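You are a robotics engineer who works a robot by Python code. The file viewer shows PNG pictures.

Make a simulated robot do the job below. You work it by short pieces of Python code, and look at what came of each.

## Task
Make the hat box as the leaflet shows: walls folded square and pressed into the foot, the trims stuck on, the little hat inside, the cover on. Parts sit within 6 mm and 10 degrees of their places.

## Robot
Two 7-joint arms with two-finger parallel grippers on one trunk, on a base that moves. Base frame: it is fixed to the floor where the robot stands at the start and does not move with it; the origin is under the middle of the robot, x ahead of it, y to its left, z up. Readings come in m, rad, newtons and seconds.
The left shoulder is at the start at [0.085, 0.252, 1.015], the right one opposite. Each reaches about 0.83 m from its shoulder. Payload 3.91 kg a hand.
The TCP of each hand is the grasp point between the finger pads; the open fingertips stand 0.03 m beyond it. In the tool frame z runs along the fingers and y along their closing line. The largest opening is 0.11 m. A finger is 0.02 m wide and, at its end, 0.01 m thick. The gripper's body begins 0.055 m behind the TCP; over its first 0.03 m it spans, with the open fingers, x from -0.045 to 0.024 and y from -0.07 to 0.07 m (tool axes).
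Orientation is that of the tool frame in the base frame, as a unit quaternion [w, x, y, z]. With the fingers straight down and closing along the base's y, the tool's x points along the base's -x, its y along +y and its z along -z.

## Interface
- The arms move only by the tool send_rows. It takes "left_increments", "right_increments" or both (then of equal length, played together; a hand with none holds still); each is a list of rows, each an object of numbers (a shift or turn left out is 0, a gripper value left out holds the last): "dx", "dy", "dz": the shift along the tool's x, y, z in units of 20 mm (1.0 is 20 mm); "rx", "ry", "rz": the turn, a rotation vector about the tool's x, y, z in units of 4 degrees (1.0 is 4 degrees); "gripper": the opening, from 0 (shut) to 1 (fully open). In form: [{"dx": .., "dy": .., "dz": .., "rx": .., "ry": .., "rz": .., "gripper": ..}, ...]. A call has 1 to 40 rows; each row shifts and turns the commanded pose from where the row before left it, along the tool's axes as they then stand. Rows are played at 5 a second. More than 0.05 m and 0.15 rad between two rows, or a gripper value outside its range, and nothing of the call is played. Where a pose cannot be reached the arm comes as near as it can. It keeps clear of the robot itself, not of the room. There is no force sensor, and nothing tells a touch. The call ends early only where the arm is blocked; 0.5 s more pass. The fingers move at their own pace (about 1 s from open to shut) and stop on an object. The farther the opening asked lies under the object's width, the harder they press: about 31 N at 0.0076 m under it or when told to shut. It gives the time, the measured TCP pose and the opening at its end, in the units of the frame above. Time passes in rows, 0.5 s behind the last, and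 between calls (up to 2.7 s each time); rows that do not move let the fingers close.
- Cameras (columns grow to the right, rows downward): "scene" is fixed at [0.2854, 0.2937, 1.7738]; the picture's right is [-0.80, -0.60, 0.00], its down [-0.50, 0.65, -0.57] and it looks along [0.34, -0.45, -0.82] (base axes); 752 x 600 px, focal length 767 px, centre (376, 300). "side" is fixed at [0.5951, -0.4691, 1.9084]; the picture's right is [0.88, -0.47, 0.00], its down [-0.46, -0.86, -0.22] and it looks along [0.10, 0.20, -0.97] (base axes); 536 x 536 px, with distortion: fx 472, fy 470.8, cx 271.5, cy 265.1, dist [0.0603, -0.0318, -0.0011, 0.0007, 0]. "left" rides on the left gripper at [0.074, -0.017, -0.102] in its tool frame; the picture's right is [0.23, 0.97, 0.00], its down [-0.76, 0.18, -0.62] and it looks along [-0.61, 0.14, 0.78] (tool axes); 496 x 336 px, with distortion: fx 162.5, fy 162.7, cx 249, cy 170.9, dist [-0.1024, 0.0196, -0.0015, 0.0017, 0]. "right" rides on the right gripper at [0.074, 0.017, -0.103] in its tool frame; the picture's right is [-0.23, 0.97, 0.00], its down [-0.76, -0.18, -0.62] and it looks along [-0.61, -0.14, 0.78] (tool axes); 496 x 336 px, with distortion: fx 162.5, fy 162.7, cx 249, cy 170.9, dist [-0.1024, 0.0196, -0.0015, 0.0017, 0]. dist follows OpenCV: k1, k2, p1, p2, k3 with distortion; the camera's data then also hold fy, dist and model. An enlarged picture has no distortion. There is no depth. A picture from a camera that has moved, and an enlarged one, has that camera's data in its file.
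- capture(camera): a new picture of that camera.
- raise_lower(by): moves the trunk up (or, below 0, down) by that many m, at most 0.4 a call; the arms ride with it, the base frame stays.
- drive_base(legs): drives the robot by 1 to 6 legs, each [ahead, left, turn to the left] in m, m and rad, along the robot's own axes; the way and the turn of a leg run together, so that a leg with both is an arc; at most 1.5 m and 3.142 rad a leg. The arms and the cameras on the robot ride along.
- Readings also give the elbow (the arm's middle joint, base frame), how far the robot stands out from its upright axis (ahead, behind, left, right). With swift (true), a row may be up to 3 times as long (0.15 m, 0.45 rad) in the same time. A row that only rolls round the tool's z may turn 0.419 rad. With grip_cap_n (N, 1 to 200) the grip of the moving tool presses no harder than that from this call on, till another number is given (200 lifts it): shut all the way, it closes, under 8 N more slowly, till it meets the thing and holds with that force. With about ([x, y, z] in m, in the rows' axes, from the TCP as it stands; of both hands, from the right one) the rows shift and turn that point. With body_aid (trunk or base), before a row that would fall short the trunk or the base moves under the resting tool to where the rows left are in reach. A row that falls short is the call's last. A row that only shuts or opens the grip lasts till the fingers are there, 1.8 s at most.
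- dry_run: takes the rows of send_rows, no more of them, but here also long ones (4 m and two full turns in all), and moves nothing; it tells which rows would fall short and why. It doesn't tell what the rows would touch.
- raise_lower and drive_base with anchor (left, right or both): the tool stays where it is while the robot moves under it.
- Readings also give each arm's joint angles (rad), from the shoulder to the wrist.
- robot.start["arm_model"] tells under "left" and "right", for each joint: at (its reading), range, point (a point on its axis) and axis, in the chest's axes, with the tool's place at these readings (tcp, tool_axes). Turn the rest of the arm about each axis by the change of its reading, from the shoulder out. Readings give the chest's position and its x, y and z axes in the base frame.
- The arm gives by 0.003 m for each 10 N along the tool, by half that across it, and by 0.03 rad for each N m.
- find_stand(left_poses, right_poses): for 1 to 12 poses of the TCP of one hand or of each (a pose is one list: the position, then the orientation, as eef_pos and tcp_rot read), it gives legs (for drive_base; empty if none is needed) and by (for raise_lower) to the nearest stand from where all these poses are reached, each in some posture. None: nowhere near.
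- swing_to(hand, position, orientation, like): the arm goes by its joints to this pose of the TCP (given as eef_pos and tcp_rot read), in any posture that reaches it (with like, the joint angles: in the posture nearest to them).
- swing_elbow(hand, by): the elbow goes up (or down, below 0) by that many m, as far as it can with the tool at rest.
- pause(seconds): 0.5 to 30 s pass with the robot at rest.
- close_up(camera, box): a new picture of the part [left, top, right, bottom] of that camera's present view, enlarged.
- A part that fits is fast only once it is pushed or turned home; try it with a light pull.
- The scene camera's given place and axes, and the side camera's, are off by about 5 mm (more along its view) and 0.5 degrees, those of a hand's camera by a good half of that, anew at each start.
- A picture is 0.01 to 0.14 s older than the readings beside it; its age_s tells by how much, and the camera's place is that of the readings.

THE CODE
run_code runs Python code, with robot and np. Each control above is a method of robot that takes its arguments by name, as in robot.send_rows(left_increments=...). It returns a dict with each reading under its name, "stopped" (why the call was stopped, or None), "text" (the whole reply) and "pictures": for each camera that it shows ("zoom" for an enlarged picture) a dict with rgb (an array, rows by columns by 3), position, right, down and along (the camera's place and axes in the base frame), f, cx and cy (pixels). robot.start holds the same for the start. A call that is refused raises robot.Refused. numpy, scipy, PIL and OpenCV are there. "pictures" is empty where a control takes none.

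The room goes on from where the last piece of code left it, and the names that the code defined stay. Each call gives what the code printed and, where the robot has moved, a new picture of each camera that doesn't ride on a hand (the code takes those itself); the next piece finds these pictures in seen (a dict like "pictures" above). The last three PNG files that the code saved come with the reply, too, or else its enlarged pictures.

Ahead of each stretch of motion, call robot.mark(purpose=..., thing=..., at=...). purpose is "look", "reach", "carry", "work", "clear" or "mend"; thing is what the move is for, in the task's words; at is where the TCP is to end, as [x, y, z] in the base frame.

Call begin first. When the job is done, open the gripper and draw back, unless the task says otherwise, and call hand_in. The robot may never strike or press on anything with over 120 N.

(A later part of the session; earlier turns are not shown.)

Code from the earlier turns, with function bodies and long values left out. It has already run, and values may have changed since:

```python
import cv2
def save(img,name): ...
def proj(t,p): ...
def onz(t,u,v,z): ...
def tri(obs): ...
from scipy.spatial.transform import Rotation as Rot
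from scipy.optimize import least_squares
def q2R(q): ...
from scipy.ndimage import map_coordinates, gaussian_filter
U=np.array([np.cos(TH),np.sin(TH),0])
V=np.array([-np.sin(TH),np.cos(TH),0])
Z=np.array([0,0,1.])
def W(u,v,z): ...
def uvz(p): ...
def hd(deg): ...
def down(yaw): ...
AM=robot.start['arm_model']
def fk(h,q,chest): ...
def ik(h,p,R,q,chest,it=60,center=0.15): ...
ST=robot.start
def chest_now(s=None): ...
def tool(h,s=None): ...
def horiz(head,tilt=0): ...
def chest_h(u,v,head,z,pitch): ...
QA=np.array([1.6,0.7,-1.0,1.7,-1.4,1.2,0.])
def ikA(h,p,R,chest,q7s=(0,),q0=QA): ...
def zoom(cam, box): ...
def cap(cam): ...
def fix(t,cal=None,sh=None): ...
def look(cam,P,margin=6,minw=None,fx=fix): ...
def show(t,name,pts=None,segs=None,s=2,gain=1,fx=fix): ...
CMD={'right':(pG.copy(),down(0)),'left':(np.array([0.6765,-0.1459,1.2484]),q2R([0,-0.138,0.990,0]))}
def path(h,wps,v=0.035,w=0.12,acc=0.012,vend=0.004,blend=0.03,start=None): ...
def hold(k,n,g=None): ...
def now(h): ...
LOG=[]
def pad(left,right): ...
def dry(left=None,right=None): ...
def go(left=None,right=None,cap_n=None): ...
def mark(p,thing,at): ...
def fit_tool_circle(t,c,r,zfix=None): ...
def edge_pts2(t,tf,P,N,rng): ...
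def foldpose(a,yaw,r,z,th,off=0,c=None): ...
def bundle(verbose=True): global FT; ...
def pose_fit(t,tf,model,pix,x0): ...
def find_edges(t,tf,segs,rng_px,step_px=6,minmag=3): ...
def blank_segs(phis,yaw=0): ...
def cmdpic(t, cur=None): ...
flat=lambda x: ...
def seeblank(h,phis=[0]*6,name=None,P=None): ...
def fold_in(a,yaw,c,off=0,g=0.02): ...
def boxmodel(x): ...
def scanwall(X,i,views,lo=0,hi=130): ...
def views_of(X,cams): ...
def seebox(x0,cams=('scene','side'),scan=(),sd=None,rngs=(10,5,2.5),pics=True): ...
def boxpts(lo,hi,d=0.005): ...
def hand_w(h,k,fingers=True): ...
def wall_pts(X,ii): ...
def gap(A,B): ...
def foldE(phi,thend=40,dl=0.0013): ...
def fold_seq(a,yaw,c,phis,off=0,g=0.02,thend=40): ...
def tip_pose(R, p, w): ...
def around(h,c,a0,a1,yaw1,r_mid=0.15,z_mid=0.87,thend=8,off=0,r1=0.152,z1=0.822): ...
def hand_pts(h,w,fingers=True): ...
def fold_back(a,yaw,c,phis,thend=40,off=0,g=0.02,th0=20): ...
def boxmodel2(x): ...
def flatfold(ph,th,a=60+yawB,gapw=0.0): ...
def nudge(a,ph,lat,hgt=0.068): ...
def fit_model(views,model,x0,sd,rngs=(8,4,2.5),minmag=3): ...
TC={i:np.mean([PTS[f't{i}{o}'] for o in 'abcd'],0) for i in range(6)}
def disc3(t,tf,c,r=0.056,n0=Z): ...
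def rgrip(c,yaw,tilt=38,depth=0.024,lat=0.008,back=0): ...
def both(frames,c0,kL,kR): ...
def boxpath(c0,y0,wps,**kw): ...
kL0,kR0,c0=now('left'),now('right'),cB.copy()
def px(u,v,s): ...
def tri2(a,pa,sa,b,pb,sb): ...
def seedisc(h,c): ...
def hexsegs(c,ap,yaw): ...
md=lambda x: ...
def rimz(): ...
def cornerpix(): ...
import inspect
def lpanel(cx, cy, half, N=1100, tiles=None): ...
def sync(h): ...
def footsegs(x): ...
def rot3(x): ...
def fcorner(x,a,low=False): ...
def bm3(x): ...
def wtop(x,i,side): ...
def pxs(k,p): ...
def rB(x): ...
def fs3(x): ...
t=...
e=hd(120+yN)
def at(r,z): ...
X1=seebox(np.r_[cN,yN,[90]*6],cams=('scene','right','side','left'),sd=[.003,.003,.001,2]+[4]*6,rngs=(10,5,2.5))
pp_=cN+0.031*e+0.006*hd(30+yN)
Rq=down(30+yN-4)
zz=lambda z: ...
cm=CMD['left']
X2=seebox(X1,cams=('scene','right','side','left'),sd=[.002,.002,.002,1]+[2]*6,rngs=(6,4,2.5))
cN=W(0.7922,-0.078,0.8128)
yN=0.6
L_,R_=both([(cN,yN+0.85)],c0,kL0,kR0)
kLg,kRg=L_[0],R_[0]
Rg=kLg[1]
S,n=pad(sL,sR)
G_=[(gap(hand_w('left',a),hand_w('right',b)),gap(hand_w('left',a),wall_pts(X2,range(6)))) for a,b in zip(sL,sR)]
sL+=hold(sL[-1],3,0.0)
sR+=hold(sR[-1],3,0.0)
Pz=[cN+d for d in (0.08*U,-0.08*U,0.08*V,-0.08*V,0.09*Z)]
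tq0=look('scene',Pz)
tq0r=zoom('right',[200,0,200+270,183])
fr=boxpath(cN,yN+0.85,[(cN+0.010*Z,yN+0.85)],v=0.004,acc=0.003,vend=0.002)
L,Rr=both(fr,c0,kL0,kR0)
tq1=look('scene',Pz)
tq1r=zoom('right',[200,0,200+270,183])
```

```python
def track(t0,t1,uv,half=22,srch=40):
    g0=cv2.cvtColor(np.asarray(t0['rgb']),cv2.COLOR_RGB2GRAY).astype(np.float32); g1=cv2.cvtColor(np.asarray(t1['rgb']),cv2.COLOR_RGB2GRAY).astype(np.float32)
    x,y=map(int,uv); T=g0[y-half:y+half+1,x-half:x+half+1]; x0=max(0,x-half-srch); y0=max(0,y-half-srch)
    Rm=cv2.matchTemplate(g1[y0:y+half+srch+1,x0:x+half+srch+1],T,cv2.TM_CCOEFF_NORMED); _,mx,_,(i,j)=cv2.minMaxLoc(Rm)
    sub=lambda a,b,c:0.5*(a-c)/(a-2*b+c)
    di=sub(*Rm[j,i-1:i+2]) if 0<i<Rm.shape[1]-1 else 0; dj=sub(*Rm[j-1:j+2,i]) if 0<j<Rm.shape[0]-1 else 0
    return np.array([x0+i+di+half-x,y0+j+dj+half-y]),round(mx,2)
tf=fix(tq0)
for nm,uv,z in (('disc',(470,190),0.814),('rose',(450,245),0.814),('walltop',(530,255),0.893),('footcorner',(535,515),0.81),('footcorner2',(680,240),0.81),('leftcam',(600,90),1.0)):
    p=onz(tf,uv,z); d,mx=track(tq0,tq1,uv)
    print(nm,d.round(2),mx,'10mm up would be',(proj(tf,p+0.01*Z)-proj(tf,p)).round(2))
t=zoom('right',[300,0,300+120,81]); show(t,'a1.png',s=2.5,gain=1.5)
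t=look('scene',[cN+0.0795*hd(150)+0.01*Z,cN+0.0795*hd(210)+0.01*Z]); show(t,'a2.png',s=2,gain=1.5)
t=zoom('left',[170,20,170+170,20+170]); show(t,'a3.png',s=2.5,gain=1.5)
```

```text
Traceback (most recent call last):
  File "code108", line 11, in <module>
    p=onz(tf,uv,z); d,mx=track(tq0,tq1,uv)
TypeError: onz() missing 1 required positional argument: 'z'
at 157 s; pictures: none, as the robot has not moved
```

```python
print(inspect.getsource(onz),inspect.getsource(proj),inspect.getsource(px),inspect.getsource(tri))
for nm,uv,z in (('disc',(470,190),0.814),('rose',(450,245),0.814),('walltop',(530,255),0.893),('footcorner',(535,515),0.81),('footcorner2',(680,240),0.81),('leftcam',(600,90),1.0)):
    p=onz(tf,*uv,z); d,mx=track(tq0,tq1,uv)
    print(nm,d.round(2),mx,'10mm up would be',(proj(tf,p+0.01*Z)-proj(tf,p)).round(2))
t=zoom('right',[300,0,300+120,81]); show(t,'a1.png',s=2.5,gain=1.5)
t=look('scene',[cN+0.0795*hd(150)+0.01*Z,cN+0.0795*hd(210)+0.01*Z]); show(t,'a2.png',s=2,gain=1.5)
t=zoom('left',[170,20,170+170,20+170]); show(t,'a3.png',s=2.5,gain=1.5)
```

```text
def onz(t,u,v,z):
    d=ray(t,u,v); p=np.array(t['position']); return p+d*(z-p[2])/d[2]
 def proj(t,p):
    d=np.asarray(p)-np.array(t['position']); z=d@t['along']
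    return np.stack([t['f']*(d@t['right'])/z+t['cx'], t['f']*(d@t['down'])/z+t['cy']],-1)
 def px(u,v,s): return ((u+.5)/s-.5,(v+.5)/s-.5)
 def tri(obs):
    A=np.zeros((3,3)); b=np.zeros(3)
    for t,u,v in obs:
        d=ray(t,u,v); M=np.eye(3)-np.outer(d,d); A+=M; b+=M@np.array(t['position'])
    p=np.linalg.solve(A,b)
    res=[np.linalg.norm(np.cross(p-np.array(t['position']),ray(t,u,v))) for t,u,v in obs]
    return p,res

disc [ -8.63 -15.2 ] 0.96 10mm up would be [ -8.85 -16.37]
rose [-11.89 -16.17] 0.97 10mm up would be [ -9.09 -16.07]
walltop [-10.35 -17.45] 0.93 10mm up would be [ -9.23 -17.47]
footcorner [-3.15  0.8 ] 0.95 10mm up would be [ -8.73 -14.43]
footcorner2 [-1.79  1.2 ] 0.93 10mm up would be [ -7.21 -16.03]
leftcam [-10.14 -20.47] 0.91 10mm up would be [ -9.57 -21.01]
at 157 s; pictures: a1.png, a2.png, a3.png
```

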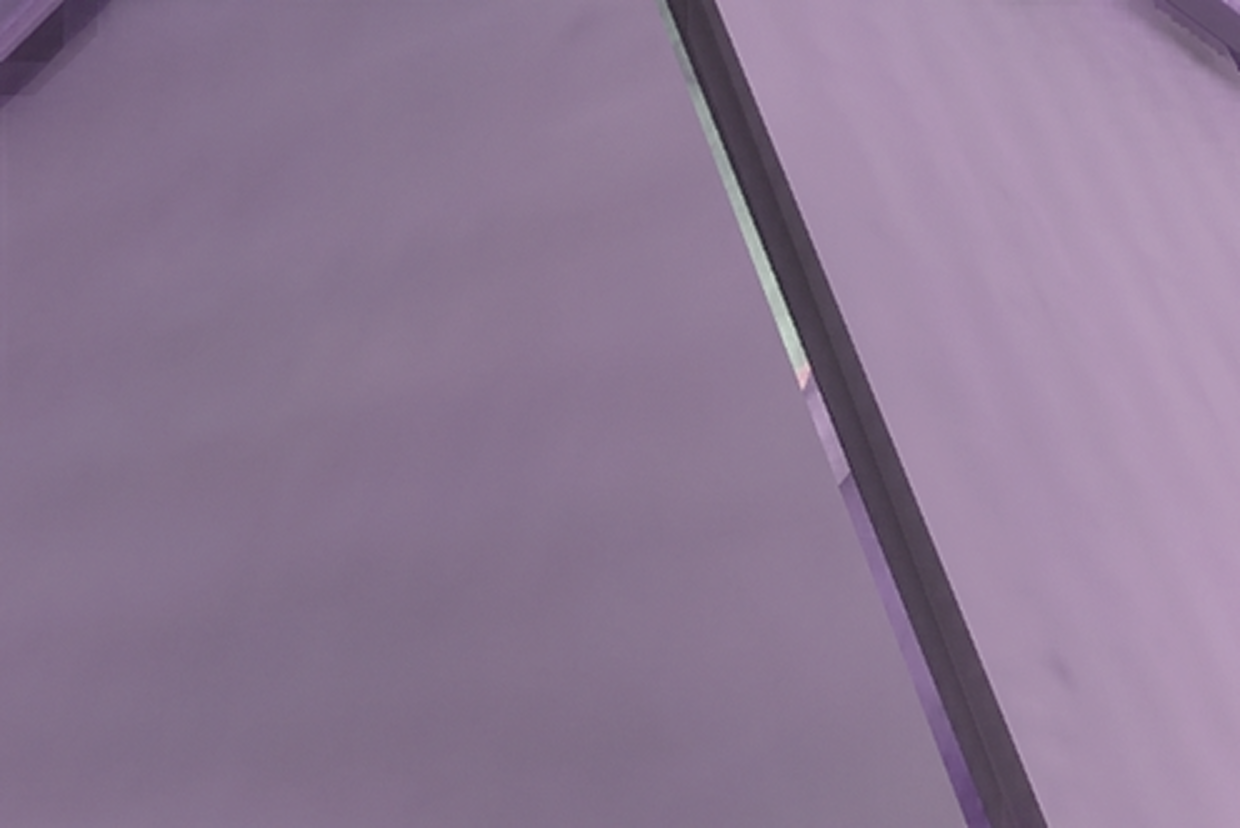

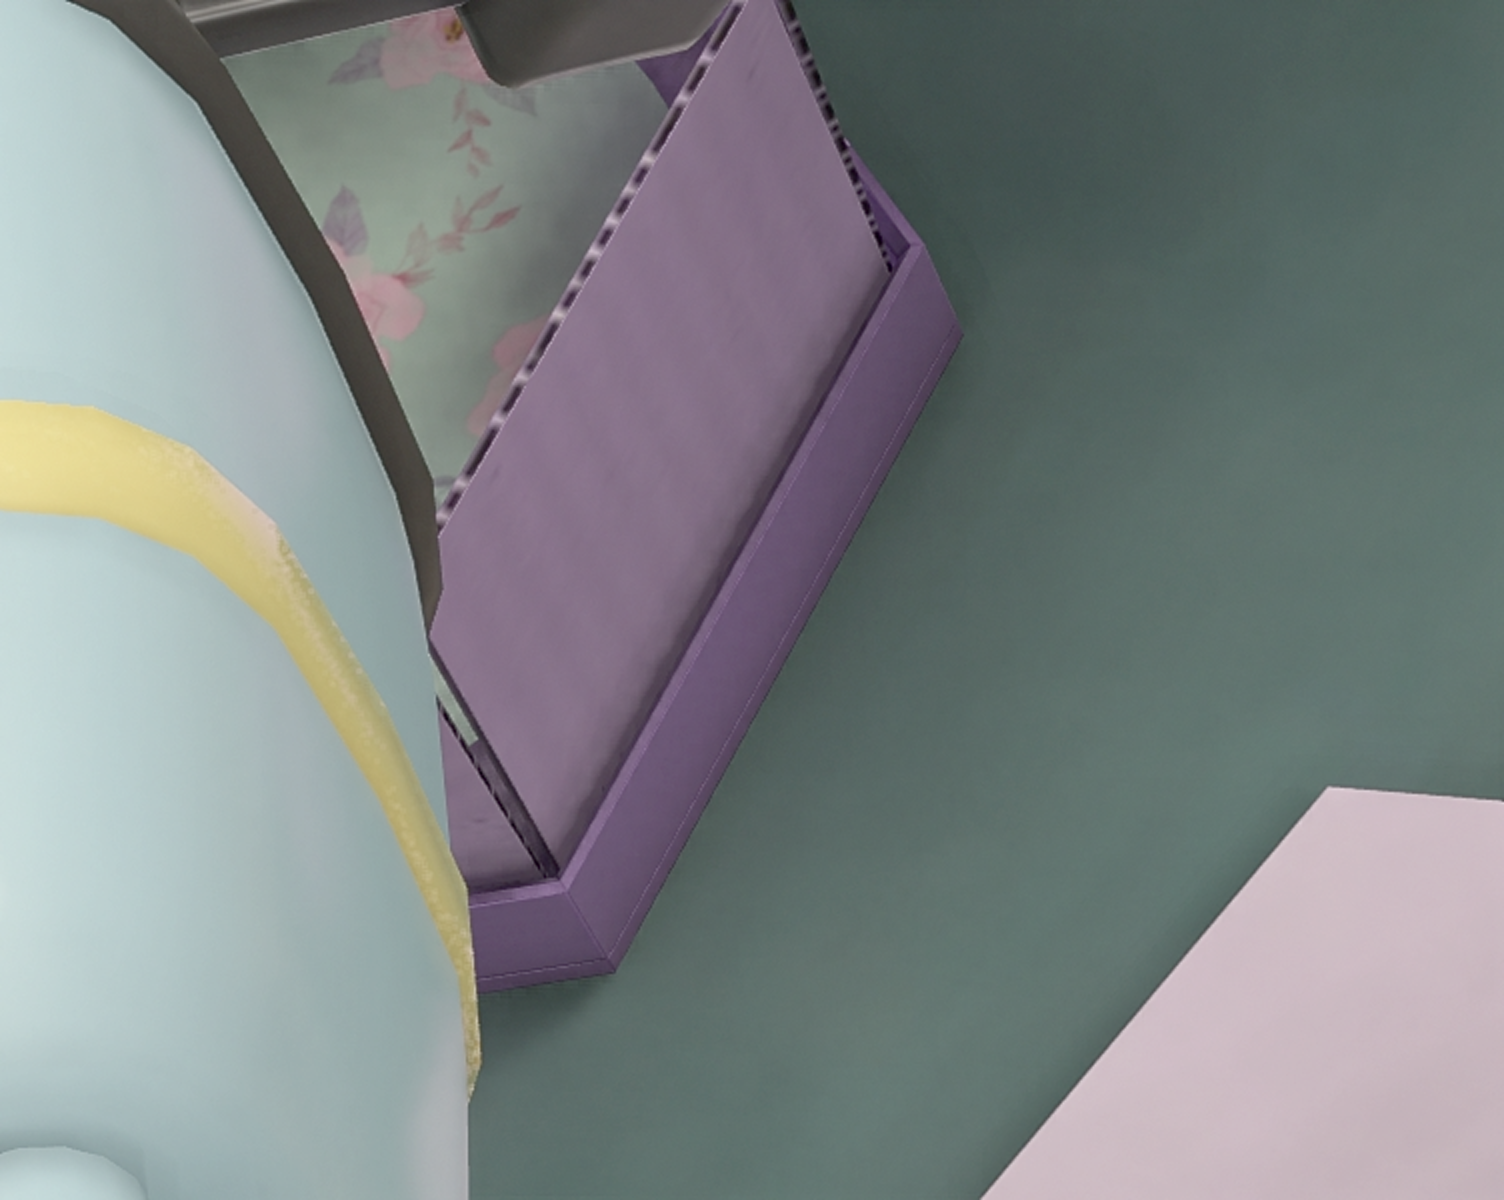

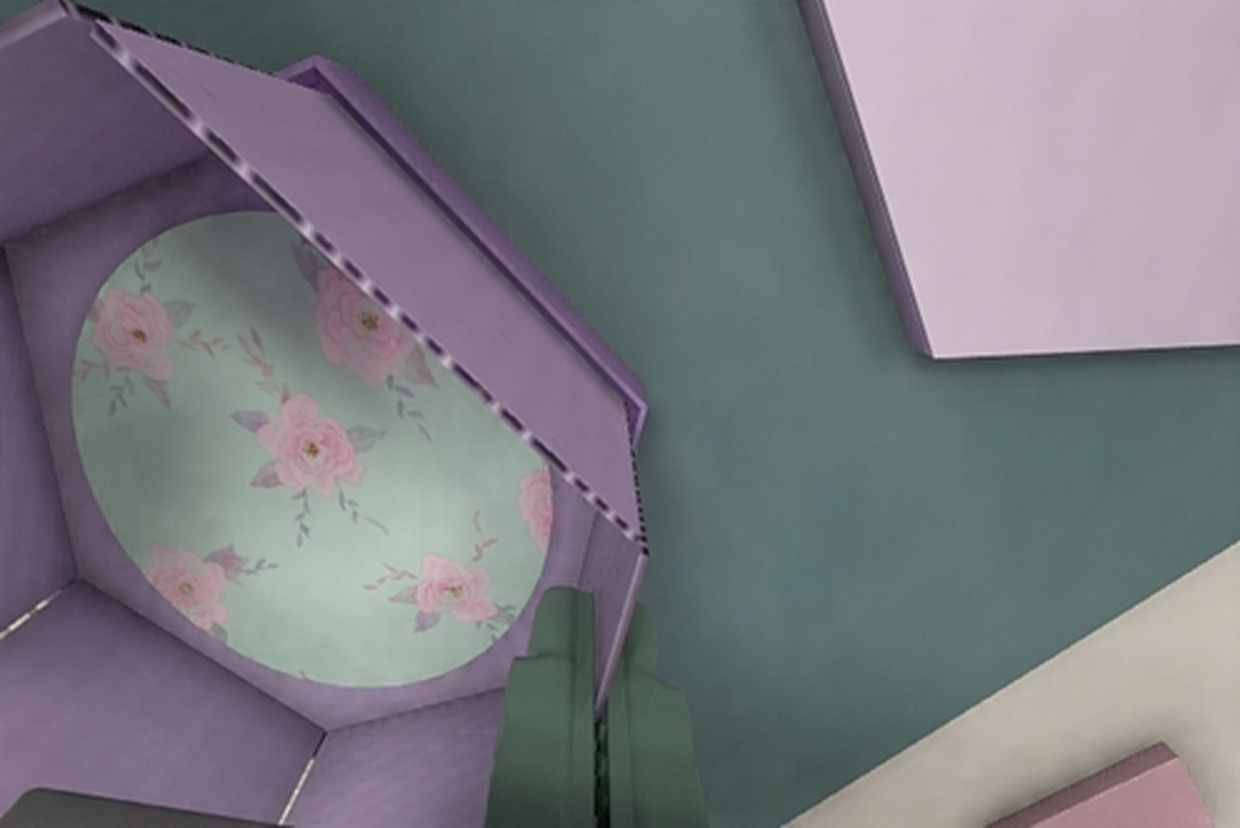

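```python
def ridge_fit(img,model,x0,rngs=(10,6,4)):
    g=gaussian_filter(cv2.cvtColor(np.asarray(img).astype(np.uint8),cv2.COLOR_RGB2GRAY).astype(float),1.5); x=np.array(x0,float)
    for rg in rngs:
        S=model(x); E=[]
        for i,(a,b) in enumerate(S):
            d=(b-a)/np.linalg.norm(b-a); n=np.array([-d[1],d[0]])
            for s in np.linspace(.15,.85,15):
                p=a+s*(b-a); o=np.arange(-rg,rg+.01,.25); pr=np.mean([map_coordinates(g,(p[None]+o[:,None]*n+k*d).T[::-1],order=1) for k in (-4,0,4)],0)
                j=pr.argmin()
                if 0<j<len(o)-1: E.append((i,p+o[j]*n))
        ii=np.array([e[0] for e in E]); uv=np.array([e[1] for e in E])
        def res(x):
            S=model(x); a=S[ii,0]; d=S[ii,1]-a; d/=np.linalg.norm(d,axis=1)[:,None]; e=uv-a; return e[:,0]*d[:,1]-e[:,1]*d[:,0]
        s=least_squares(res,x,loss='soft_l1'); x=s.x
    return x,np.std(s.fun),len(ii)
im6=lpanel(562,655,0.04)
def m6(x):
    sc_,az,el,ox,oy,zr,zt,apw,shear=x
    def P(ap,k,z):
        a=np.radians(az+60*k); R_=ap/np.cos(np.pi/6); X,Y=R_*np.sin(a),R_*np.cos(a)   # Y towards the viewer
        y=sc_*(Y*np.sin(np.radians(el))-z*np.cos(np.radians(el)))
        return np.array([ox+sc_*X+shear*y,oy+y])
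    S=[]
    for k in (-1,0): S+=[(P(69.4,k,0),P(69.4,k+1,0)),(P(69.4,k,zr),P(69.4,k+1,zr)),(P(apw,k,zt),P(apw,k+1,zt))]
    for k in (2,3): S+=[(P(apw,k,zt),P(apw,k+1,zt))]
    for k in (-1,0,1): S+=[(P(69.4,k,0),P(69.4,k,zr))]
    S+=[(P(65,3,zt-5),P(65,3,zt-45)),(P(65.7,1,zt),P(65.7,1,zr+3))]
    return np.array(S)
x6,sd6,n6=ridge_fit(im6,m6,[5.45,-5,32,551,755,25,86,65.75,0],rngs=(16,10,6,5)); print(x6.round(2),sd6,n6,'top-rim',x6[6]-x6[5])
im=np.ascontiguousarray(np.asarray(im6).astype(np.uint8))
for a,b in m6(x6): cv2.line(im,tuple(map(int,a)),tuple(map(int,b)),(255,0,0),1)
save(im,'a1.png')
save(show(tq0,None,s=2.5,gain=1.5)[200:1400,1000:1880],'a2.png')
```

```text
[  5.41  -5.04  32.4  551.54 750.69  24.33  86.33  65.2   -0.  ] 0.8068813695557611 189 top-rim 62.00097486802966
at 157 s; pictures: a1.png, a2.png
```

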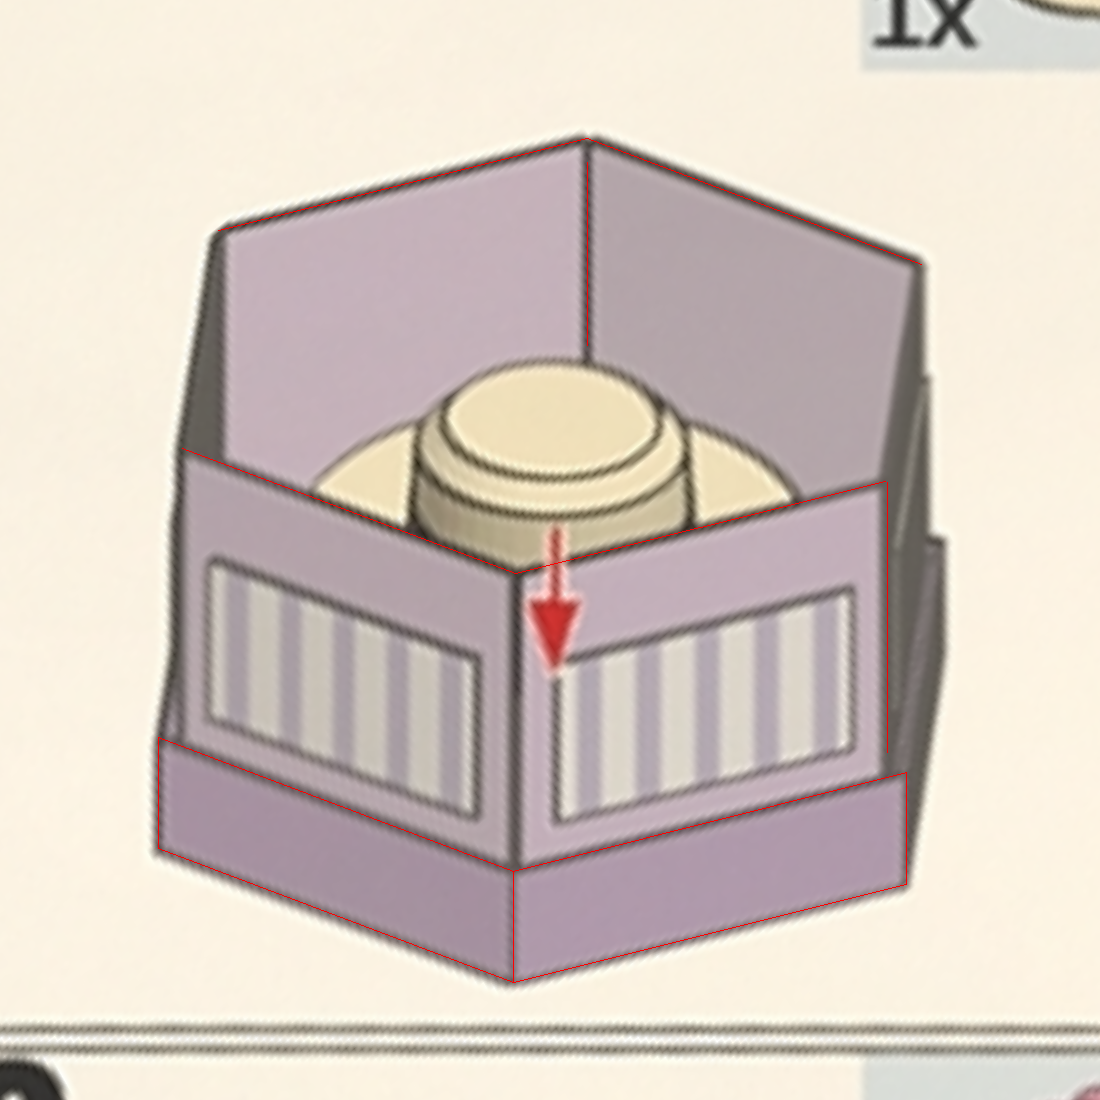

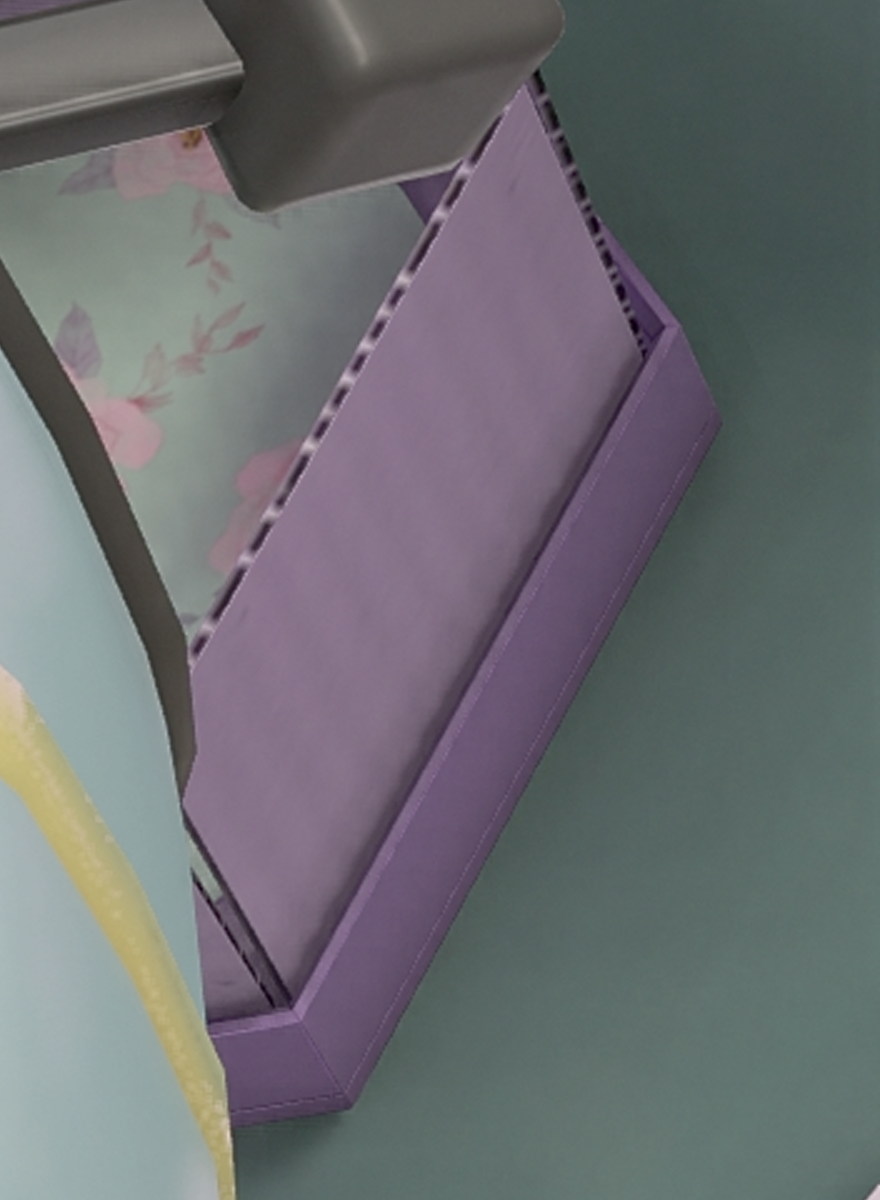

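```python
def errs(i,h):
    C,S=LOG[i]; p=np.array(S[h+'_eef_pos']); R=q2R(S[h+'_tcp_rot'])
    return np.r_[uvz(p-C[h][0])*1000, uvz(Rot.from_matrix(R@C[h][1].T).as_rotvec())*57.3]
np.set_printoptions(linewidth=200,suppress=True)
for i in range(max(0,len(LOG)-16),len(LOG)): print(LOG[i][1]['t'],errs(i,'left').round(1),errs(i,'right').round(1))
```

```text
121.9 [-0.6 -1.1 -0.8  0.   0.   0. ] [ 0.2  0.1 -1.4  0.1 -0.   0.2]
123.0 [ 1.7 -1.  -0.9 -0.1 -0.1  0. ] [ 0.2  0.1 -1.4  0.1  0.1  0.2]
124.3 [0.5 1.  0.  0.  0.  0. ] [ 0.4  0.1 -1.4  0.1  0.1  0.2]
127.1 [-0.2 -0.6  0.5  0.   0.   0. ] [-0.4 -0.7  0.3 -0.1 -0.2  0.1]
128.5 [-0.2 -0.8  0.6 -0.1 -0.1  0. ] [ 0.4 -1.1  0.6  0.  -0.1  0.2]
129.4 [-0.1 -0.8  0.5 -0.2 -0.1  0. ] [ 0.2 -0.7  0.6  0.1 -0.1  0.3]
133.7 [ 0.3 -1.  -1.  -0.1 -0.2 -0.2] [-0.8  0.5  0.3  0.3 -0.  -0.1]
135.8 [ 0.1 -0.5 -1.8 -0.2 -0.1 -0.3] [-0.7 -0.   0.9  0.4  0.2  0. ]
137.6 [ 0.7 -0.5  3.7 -0.1 -0.1 -0.3] [-0.3  0.8  5.   0.3  0.2  0.1]
138.5 [ 0.7 -0.8  6.1  0.  -0.2 -0.3] [-0.6  0.7  7.4  0.3 -0.1 -0. ]
140.5 [-0.3 -0.3  0.1 -0.2 -0.3 -0.2] [0.  0.6 1.2 0.3 0.1 0.3]
144.2 [10.3 -9.5 56.  -1.2 -1.8  0.1] [-1.3 -0.3  1.  -0.1 -0.   0.1]
147.9 [ 0.8 -1.1 -2.5 -0.6 -0.7 -0.4] [ 1.4 -0.2 -0.1 -0.  -0.1  0.1]
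151.6 [-0.  -1.8 10.  -0.4 -0.3 -0.4] [-1.6 -0.7  0.5 -0.  -0.2  0.1]
156.2 [ 0.5 -2.  -2.7 -0.6 -0.2 -0.2] [-0.4  0.   1.   0.2 -0.1 -0.1]
157.3 [-0.1 -0.7 -3.9 -0.6 -0.4 -0.2] [-0.  -0.6 -0.6  0.4  0.  -0.2]
at 157 s; pictures: none, as the robot has not moved
```

```python
dpL=(0*U-0.0007*V-0.0028*Z); dRL=Rot.from_rotvec(np.radians(-0.55*U-0.3*V-0.2*Z)).as_matrix()
CMD['left']=(CMD['left'][0]+dpL,dRL@CMD['left'][1])
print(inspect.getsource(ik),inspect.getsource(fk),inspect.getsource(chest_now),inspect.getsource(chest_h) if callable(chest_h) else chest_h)
print(QA)
for h in ('left','right'): print(h,[ (np.round(j['range'],2)) for j in AM[h]['joints']] if 'joints' in AM[h] else AM[h])
print({k:v for k,v in ST.items()})
print([uvz(t) for t in TC])
```

```text
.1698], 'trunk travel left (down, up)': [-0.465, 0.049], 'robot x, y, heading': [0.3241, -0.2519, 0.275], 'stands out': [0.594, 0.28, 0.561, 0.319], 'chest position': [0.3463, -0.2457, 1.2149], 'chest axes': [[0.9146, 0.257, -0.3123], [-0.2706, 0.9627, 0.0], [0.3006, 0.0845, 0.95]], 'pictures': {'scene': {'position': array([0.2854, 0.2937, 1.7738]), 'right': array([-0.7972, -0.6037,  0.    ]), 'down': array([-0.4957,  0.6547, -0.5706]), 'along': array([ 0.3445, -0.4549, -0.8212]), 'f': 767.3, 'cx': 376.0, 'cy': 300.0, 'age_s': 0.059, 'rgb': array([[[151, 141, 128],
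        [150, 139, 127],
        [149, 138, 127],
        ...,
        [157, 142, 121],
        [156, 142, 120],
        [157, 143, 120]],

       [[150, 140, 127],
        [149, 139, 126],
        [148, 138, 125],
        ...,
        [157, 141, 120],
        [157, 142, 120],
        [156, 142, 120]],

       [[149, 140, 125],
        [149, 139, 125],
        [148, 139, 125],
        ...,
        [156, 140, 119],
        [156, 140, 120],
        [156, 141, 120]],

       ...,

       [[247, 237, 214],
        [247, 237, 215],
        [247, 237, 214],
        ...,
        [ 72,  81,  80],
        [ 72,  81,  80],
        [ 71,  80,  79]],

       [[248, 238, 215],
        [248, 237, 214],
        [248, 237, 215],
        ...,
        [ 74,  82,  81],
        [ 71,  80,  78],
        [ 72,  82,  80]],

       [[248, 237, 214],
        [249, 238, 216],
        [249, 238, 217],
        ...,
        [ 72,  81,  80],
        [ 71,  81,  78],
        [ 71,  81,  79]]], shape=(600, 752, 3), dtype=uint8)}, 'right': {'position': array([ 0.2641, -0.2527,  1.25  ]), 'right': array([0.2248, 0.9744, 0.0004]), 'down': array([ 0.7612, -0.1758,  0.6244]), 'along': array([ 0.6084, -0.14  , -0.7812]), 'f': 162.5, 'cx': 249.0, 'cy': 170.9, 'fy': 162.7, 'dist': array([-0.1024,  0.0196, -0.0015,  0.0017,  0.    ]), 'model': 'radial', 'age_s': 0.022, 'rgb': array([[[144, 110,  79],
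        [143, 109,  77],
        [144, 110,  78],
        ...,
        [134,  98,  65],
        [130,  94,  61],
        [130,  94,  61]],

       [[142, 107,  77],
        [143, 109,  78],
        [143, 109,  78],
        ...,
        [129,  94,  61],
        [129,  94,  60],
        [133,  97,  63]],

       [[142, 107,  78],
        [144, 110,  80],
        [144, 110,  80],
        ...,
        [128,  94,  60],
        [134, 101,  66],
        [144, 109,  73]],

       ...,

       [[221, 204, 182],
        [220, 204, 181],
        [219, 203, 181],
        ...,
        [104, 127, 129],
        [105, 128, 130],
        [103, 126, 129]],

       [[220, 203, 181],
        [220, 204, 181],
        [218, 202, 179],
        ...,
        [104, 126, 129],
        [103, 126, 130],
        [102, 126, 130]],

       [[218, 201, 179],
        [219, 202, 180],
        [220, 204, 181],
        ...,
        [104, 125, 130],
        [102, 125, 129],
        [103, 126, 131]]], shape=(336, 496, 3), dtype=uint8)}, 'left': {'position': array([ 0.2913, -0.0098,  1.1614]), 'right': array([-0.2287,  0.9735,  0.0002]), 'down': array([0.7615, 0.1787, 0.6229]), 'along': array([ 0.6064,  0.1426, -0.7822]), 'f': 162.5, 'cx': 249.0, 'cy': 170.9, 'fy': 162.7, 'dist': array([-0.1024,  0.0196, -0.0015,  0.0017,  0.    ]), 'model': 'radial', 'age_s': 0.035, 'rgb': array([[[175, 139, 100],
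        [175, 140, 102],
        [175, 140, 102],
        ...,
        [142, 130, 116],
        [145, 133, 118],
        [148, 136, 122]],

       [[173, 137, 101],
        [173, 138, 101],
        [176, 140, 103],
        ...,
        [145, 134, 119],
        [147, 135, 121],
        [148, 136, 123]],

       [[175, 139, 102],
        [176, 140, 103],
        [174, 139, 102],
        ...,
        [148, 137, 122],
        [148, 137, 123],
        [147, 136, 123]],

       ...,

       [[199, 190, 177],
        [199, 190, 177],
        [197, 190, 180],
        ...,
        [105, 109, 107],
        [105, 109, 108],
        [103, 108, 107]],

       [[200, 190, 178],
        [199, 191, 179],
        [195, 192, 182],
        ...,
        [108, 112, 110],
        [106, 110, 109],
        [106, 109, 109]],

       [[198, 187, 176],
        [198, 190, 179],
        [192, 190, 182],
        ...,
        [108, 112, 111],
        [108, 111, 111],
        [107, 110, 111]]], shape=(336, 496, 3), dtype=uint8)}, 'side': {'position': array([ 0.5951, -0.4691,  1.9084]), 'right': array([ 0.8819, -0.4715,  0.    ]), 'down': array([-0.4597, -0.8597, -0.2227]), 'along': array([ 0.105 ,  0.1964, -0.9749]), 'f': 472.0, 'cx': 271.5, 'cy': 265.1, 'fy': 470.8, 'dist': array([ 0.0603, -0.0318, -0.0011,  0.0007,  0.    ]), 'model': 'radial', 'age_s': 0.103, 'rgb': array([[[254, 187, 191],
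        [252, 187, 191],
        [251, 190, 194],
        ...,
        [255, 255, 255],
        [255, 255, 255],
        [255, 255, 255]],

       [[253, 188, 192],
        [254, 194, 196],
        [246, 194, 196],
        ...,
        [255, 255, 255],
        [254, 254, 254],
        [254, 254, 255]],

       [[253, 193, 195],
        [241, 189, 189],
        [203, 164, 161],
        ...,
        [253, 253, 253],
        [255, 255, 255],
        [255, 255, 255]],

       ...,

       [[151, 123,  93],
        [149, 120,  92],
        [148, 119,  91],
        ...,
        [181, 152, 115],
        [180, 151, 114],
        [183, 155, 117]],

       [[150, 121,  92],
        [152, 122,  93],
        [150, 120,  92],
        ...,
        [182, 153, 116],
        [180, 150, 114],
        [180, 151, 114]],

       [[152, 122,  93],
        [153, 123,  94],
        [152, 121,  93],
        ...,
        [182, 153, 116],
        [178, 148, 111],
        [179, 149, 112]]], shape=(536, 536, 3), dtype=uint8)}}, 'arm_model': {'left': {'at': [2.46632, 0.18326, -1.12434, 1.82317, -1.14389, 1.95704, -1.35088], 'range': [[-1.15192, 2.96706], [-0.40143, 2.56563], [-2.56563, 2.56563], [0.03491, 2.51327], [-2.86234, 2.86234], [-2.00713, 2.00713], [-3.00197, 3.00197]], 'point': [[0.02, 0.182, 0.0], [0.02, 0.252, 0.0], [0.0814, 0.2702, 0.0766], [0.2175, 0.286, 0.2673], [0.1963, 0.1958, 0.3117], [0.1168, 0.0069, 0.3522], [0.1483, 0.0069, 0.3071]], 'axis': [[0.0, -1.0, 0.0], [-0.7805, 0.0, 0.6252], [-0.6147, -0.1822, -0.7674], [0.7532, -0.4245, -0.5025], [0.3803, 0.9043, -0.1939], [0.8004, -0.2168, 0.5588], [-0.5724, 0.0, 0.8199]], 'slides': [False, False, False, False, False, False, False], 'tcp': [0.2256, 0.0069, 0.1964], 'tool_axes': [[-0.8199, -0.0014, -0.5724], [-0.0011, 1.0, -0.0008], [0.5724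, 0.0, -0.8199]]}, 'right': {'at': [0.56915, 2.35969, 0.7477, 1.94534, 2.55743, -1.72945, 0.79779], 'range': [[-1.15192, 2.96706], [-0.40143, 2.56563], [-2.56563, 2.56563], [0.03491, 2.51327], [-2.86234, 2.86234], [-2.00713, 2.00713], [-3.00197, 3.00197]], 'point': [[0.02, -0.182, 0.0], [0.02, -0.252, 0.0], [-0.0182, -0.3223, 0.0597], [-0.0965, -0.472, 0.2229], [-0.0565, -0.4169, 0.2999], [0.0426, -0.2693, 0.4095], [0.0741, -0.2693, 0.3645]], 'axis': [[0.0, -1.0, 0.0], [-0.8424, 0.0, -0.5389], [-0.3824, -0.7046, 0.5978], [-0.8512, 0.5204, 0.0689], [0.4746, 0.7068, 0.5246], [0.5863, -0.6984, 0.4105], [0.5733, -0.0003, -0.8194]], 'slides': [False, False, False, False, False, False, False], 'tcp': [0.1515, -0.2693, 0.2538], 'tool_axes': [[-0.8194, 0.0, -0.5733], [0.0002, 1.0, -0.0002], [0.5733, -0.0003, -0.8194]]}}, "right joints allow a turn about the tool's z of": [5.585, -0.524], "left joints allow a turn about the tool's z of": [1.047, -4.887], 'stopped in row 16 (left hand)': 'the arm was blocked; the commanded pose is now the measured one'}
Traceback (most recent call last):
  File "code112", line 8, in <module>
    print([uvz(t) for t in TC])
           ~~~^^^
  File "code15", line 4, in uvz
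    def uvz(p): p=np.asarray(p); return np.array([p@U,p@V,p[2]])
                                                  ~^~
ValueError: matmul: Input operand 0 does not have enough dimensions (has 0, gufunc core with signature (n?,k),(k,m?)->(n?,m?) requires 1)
at 157 s; pictures: none, as the robot has not moved
```

```python
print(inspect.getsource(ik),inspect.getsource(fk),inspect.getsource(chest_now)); print(QA); print({k:uvz(TC[k]) for k in TC})
cP=W(0.6356,-0.3115,0.818+0.001+0.0045)
ch=chest_now()
for i in TC:
    m,q,P=ikA('right',np.r_[TC[i][:2],0.848],down(180),ch,(0,1.5)); print(i,round(m,2),q.round(2),'elbow',uvz(P[3]))
for hh in (0,15,30,45,60,75):
  for tilt in (4,10):
    R=horiz(hh,tilt); tip=cP-0.067*hd(hh)+Z*0.050
    m,q,P=ikA('right',tip-0.028*R[:,2],R,ch,(0,1.5,-1.5)); print(hh,tilt,round(m,2),q.round(2),'elbow',uvz(P[3]),'wrist',uvz(P[5]))
```

```text
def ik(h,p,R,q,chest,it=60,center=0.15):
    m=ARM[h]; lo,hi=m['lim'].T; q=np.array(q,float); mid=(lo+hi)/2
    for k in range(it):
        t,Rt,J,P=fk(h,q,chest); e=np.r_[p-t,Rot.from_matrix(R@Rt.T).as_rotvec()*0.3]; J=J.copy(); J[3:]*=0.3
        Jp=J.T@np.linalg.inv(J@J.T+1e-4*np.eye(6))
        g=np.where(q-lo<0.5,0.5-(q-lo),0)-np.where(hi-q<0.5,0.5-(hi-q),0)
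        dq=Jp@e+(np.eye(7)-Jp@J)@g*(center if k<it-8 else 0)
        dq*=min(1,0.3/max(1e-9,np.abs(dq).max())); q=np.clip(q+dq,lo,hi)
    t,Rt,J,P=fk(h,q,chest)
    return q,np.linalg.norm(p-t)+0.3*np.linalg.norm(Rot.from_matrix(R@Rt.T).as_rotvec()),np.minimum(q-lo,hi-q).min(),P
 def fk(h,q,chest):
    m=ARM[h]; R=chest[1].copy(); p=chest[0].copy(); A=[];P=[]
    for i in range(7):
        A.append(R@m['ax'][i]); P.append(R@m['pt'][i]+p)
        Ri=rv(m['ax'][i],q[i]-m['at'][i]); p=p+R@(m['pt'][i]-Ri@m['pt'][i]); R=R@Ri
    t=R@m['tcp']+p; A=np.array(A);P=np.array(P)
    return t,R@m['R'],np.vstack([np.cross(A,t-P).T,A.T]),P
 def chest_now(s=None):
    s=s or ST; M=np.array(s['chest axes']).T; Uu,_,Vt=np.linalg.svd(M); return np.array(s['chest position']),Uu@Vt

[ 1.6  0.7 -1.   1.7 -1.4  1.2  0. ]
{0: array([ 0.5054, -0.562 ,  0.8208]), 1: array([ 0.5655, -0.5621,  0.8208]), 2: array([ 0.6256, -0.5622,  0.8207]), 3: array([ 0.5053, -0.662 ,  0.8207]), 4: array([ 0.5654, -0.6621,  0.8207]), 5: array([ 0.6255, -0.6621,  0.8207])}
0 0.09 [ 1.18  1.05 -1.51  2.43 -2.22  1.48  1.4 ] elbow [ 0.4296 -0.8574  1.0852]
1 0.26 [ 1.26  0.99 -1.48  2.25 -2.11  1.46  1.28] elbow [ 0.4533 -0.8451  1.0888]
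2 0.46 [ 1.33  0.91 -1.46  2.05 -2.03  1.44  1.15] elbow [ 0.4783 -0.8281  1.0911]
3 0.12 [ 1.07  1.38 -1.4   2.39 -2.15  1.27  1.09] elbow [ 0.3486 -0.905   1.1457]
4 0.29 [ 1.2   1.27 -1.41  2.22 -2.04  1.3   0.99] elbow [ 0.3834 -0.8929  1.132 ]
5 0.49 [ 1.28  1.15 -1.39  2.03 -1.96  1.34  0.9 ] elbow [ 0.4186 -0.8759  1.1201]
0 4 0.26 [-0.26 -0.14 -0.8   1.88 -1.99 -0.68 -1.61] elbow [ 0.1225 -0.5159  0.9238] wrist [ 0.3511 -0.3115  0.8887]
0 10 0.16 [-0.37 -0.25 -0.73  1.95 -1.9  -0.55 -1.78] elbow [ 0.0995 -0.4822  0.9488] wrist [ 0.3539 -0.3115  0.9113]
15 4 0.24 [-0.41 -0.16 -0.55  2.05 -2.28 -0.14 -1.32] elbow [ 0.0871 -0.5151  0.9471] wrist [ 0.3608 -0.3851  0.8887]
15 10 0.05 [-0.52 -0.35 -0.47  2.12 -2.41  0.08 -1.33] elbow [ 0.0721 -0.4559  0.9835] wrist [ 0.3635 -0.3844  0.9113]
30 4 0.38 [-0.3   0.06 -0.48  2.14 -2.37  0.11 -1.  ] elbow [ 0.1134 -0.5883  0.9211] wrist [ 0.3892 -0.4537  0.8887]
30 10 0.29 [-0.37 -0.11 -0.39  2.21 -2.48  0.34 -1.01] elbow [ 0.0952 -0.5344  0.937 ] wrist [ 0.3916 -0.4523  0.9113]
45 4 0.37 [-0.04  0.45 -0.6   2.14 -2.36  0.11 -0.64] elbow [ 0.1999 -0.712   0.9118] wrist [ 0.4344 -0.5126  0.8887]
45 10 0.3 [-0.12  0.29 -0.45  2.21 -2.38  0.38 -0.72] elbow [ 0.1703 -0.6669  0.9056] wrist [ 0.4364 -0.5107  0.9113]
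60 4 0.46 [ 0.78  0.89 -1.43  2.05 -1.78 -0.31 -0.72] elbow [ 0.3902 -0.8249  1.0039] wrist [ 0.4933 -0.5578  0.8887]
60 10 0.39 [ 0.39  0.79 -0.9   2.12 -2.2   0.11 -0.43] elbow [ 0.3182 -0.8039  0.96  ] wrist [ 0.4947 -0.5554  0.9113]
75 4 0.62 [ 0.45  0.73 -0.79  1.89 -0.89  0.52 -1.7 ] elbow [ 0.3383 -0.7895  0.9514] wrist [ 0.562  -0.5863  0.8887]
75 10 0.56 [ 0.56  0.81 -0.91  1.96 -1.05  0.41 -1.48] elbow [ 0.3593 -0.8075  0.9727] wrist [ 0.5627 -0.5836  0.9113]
at 157 s; pictures: none, as the robot has not moved
```

```python
kL0,kR0=now('left'),now('right'); c0=cN+0.0098*Z
X3=seebox(np.r_[c0,0.5,[90]*6],cams=('scene','right','side','left'),sd=[.002,.002,.001,1]+[2]*6,rngs=(6,4,2.5),pics=False)
e=hd(120+X3[3]); cB_=np.r_[X3[:2],0.8130]
print('left radial now',(kL0[0]-cB_)@e,'lateral',(kL0[0]-cB_)@hd(30+X3[3]))
fr=boxpath(c0,0,[(c0-0.0105*Z,0)],v=0.004,acc=0.003,vend=0.002)
L,Rr=both(fr,c0,kL0,kR0)
Rd=down(30+X3[3]); atb=lambda r,z:np.r_[(cB_+r*e)[:2],z]
L+=hold(L[-1],2,0.015)
L+=path('left',[(atb(0.067,0.8475),Rd,0.015)],v=0.014,acc=0.008,vend=0.003,start=L[-1])
Rr+=hold(Rr[-1],len(L)-len(Rr))
print([gap(hand_w('left',a),hand_w('right',b)) for a,b in zip(L,Rr)],[gap(hand_w('left',a,False),wall_pts(np.r_[cB_,X3[3:]],[0,1,3,4,5])) for a in L])
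dry(L,Rr)
```

```text
('scene', 'right', 'side', 'left') box [ 0.7926 -0.0788  0.8222] yaw 0.5 walls [89.3 89.8 89.3 89.2 89.1 89.4] n=875 inl=0.48 med=0.74
left radial now 0.06662073812323209 lateral -0.0006982446878511323
[15, 15, 15, 15, 15, 15, 15, 15, 15, 15] [44, 41, 38, 36, 37, 37, 33, 27, 18, 10]
every row is in reach
at 157 s; pictures: scene, side, 635_zoom.png, 638_zoom.png, 641_zoom.png
```

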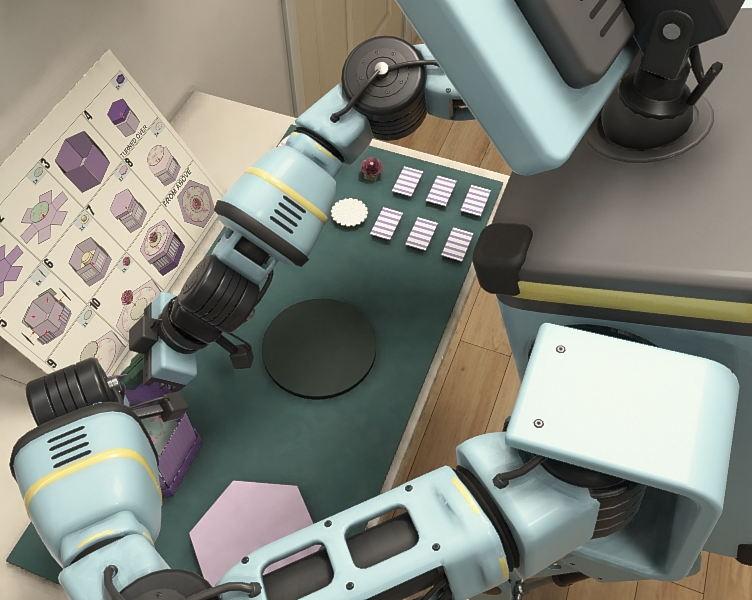

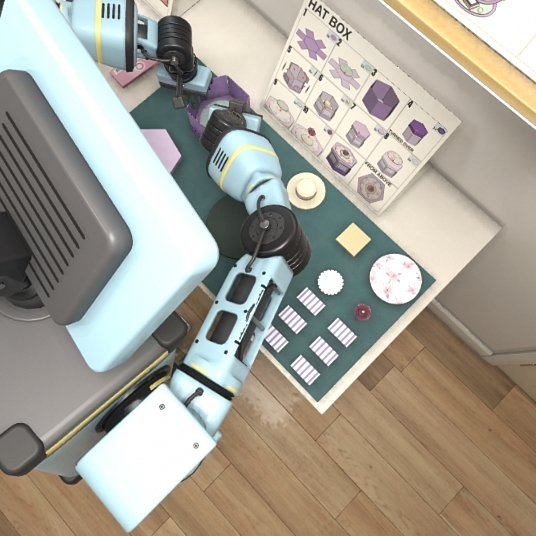

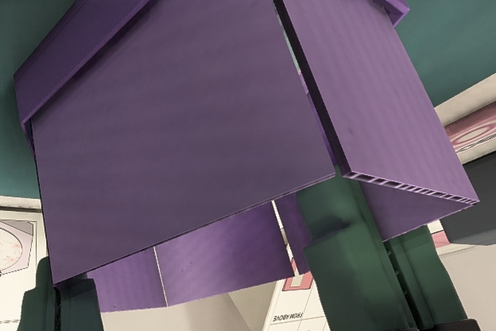

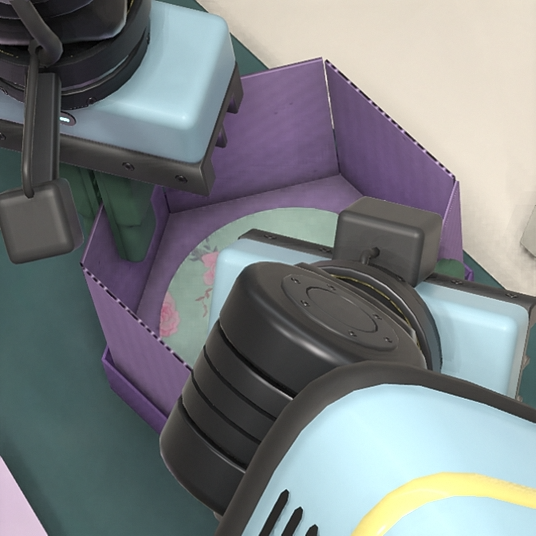

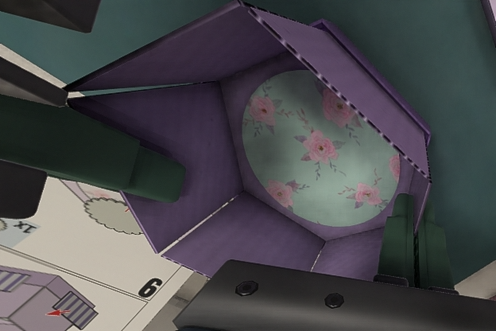

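```python
mark('work','box pressed into the foot',atb(0.067,0.8425))
go(left=L,right=Rr)
ez=(tool('left')[0]-CMD['left'][0])[2]; print('ez',ez)
if ez<0.002:
    kr=now('right')
    L=hold((atb(0.0672,0.8465),Rd,0.0085),2)+[(atb(0.0672,z),Rd,0.0085) for z in (0.8435,0.8405,0.8375,0.8345)]
    Rr=hold(kr,3)+[(kr[0]-d*Z,kr[1],0.0) for d in (0.0015,0.003,0.0045)]
    L+=hold(L[-1],8); L+=hold(L[-1],7,0.0); Rr+=hold(Rr[-1],15)
    go(left=L,right=Rr)
tq2=look('scene',Pz); save(np.hstack([show(tq0,None,s=1,gain=1.3),show(tq2,None,s=1,gain=1.3)]),'a1.png')
t=cap('left'); show(t,'a2.png',s=2.5,gain=1.3)
t=cap('right'); show(t,'a3.png',s=2.5,gain=1.3)
```

```text
["left joints allow a turn about the tool's z of: [1.047, -4.887]", "right joints allow a turn about the tool's z of: [5.411, -0.349]"]
t 160.0 rows 10 chest z 1.2153
left uvz [ 0.7586 -0.021   0.8475] err mm [-0.7  2.4 -1.8] fk [-1.4  1.9 -1.3] rot [0.1 0.  0.1] grip 0.0147 q [ 1.66  0.84 -1.76  1.51 -1.71  1.21 -1.89]
right uvz [ 0.8105 -0.1437  0.8946] err mm [0.6 0.6 1.6] fk [-1.3  0.6  0.7] rot [ 0.1 -0.1 -0. ] grip 0.0004 q [ 1.78 -0.28 -2.06  1.02 -2.19  0.7  -1.9 ]
ez -0.0018000000000000238
["left joints allow a turn about the tool's z of: [1.047, -4.887]", "right joints allow a turn about the tool's z of: [5.411, -0.349]"]
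t 164.6 rows 21 chest z 1.216
left uvz [ 0.7585 -0.0209  0.8345] err mm [ 0.5 -0.2  8.9] fk [0.6 1.5 9.2] rot [ 0.1 -0.2 -0.1] grip 0.0035 q [ 1.65  0.83 -1.76  1.5  -1.72  1.2  -1.89]
right uvz [ 0.8105 -0.1437  0.8901] err mm [-0.2  0.2  5. ] fk [0.2 0.9 5.7] rot [ 0.2 -0.3 -0.1] grip 0.0004 q [ 1.78 -0.28 -2.06  1.02 -2.19  0.7  -1.9 ]
at 165 s; pictures: scene, side, a1.png, a2.png, a3.png
```

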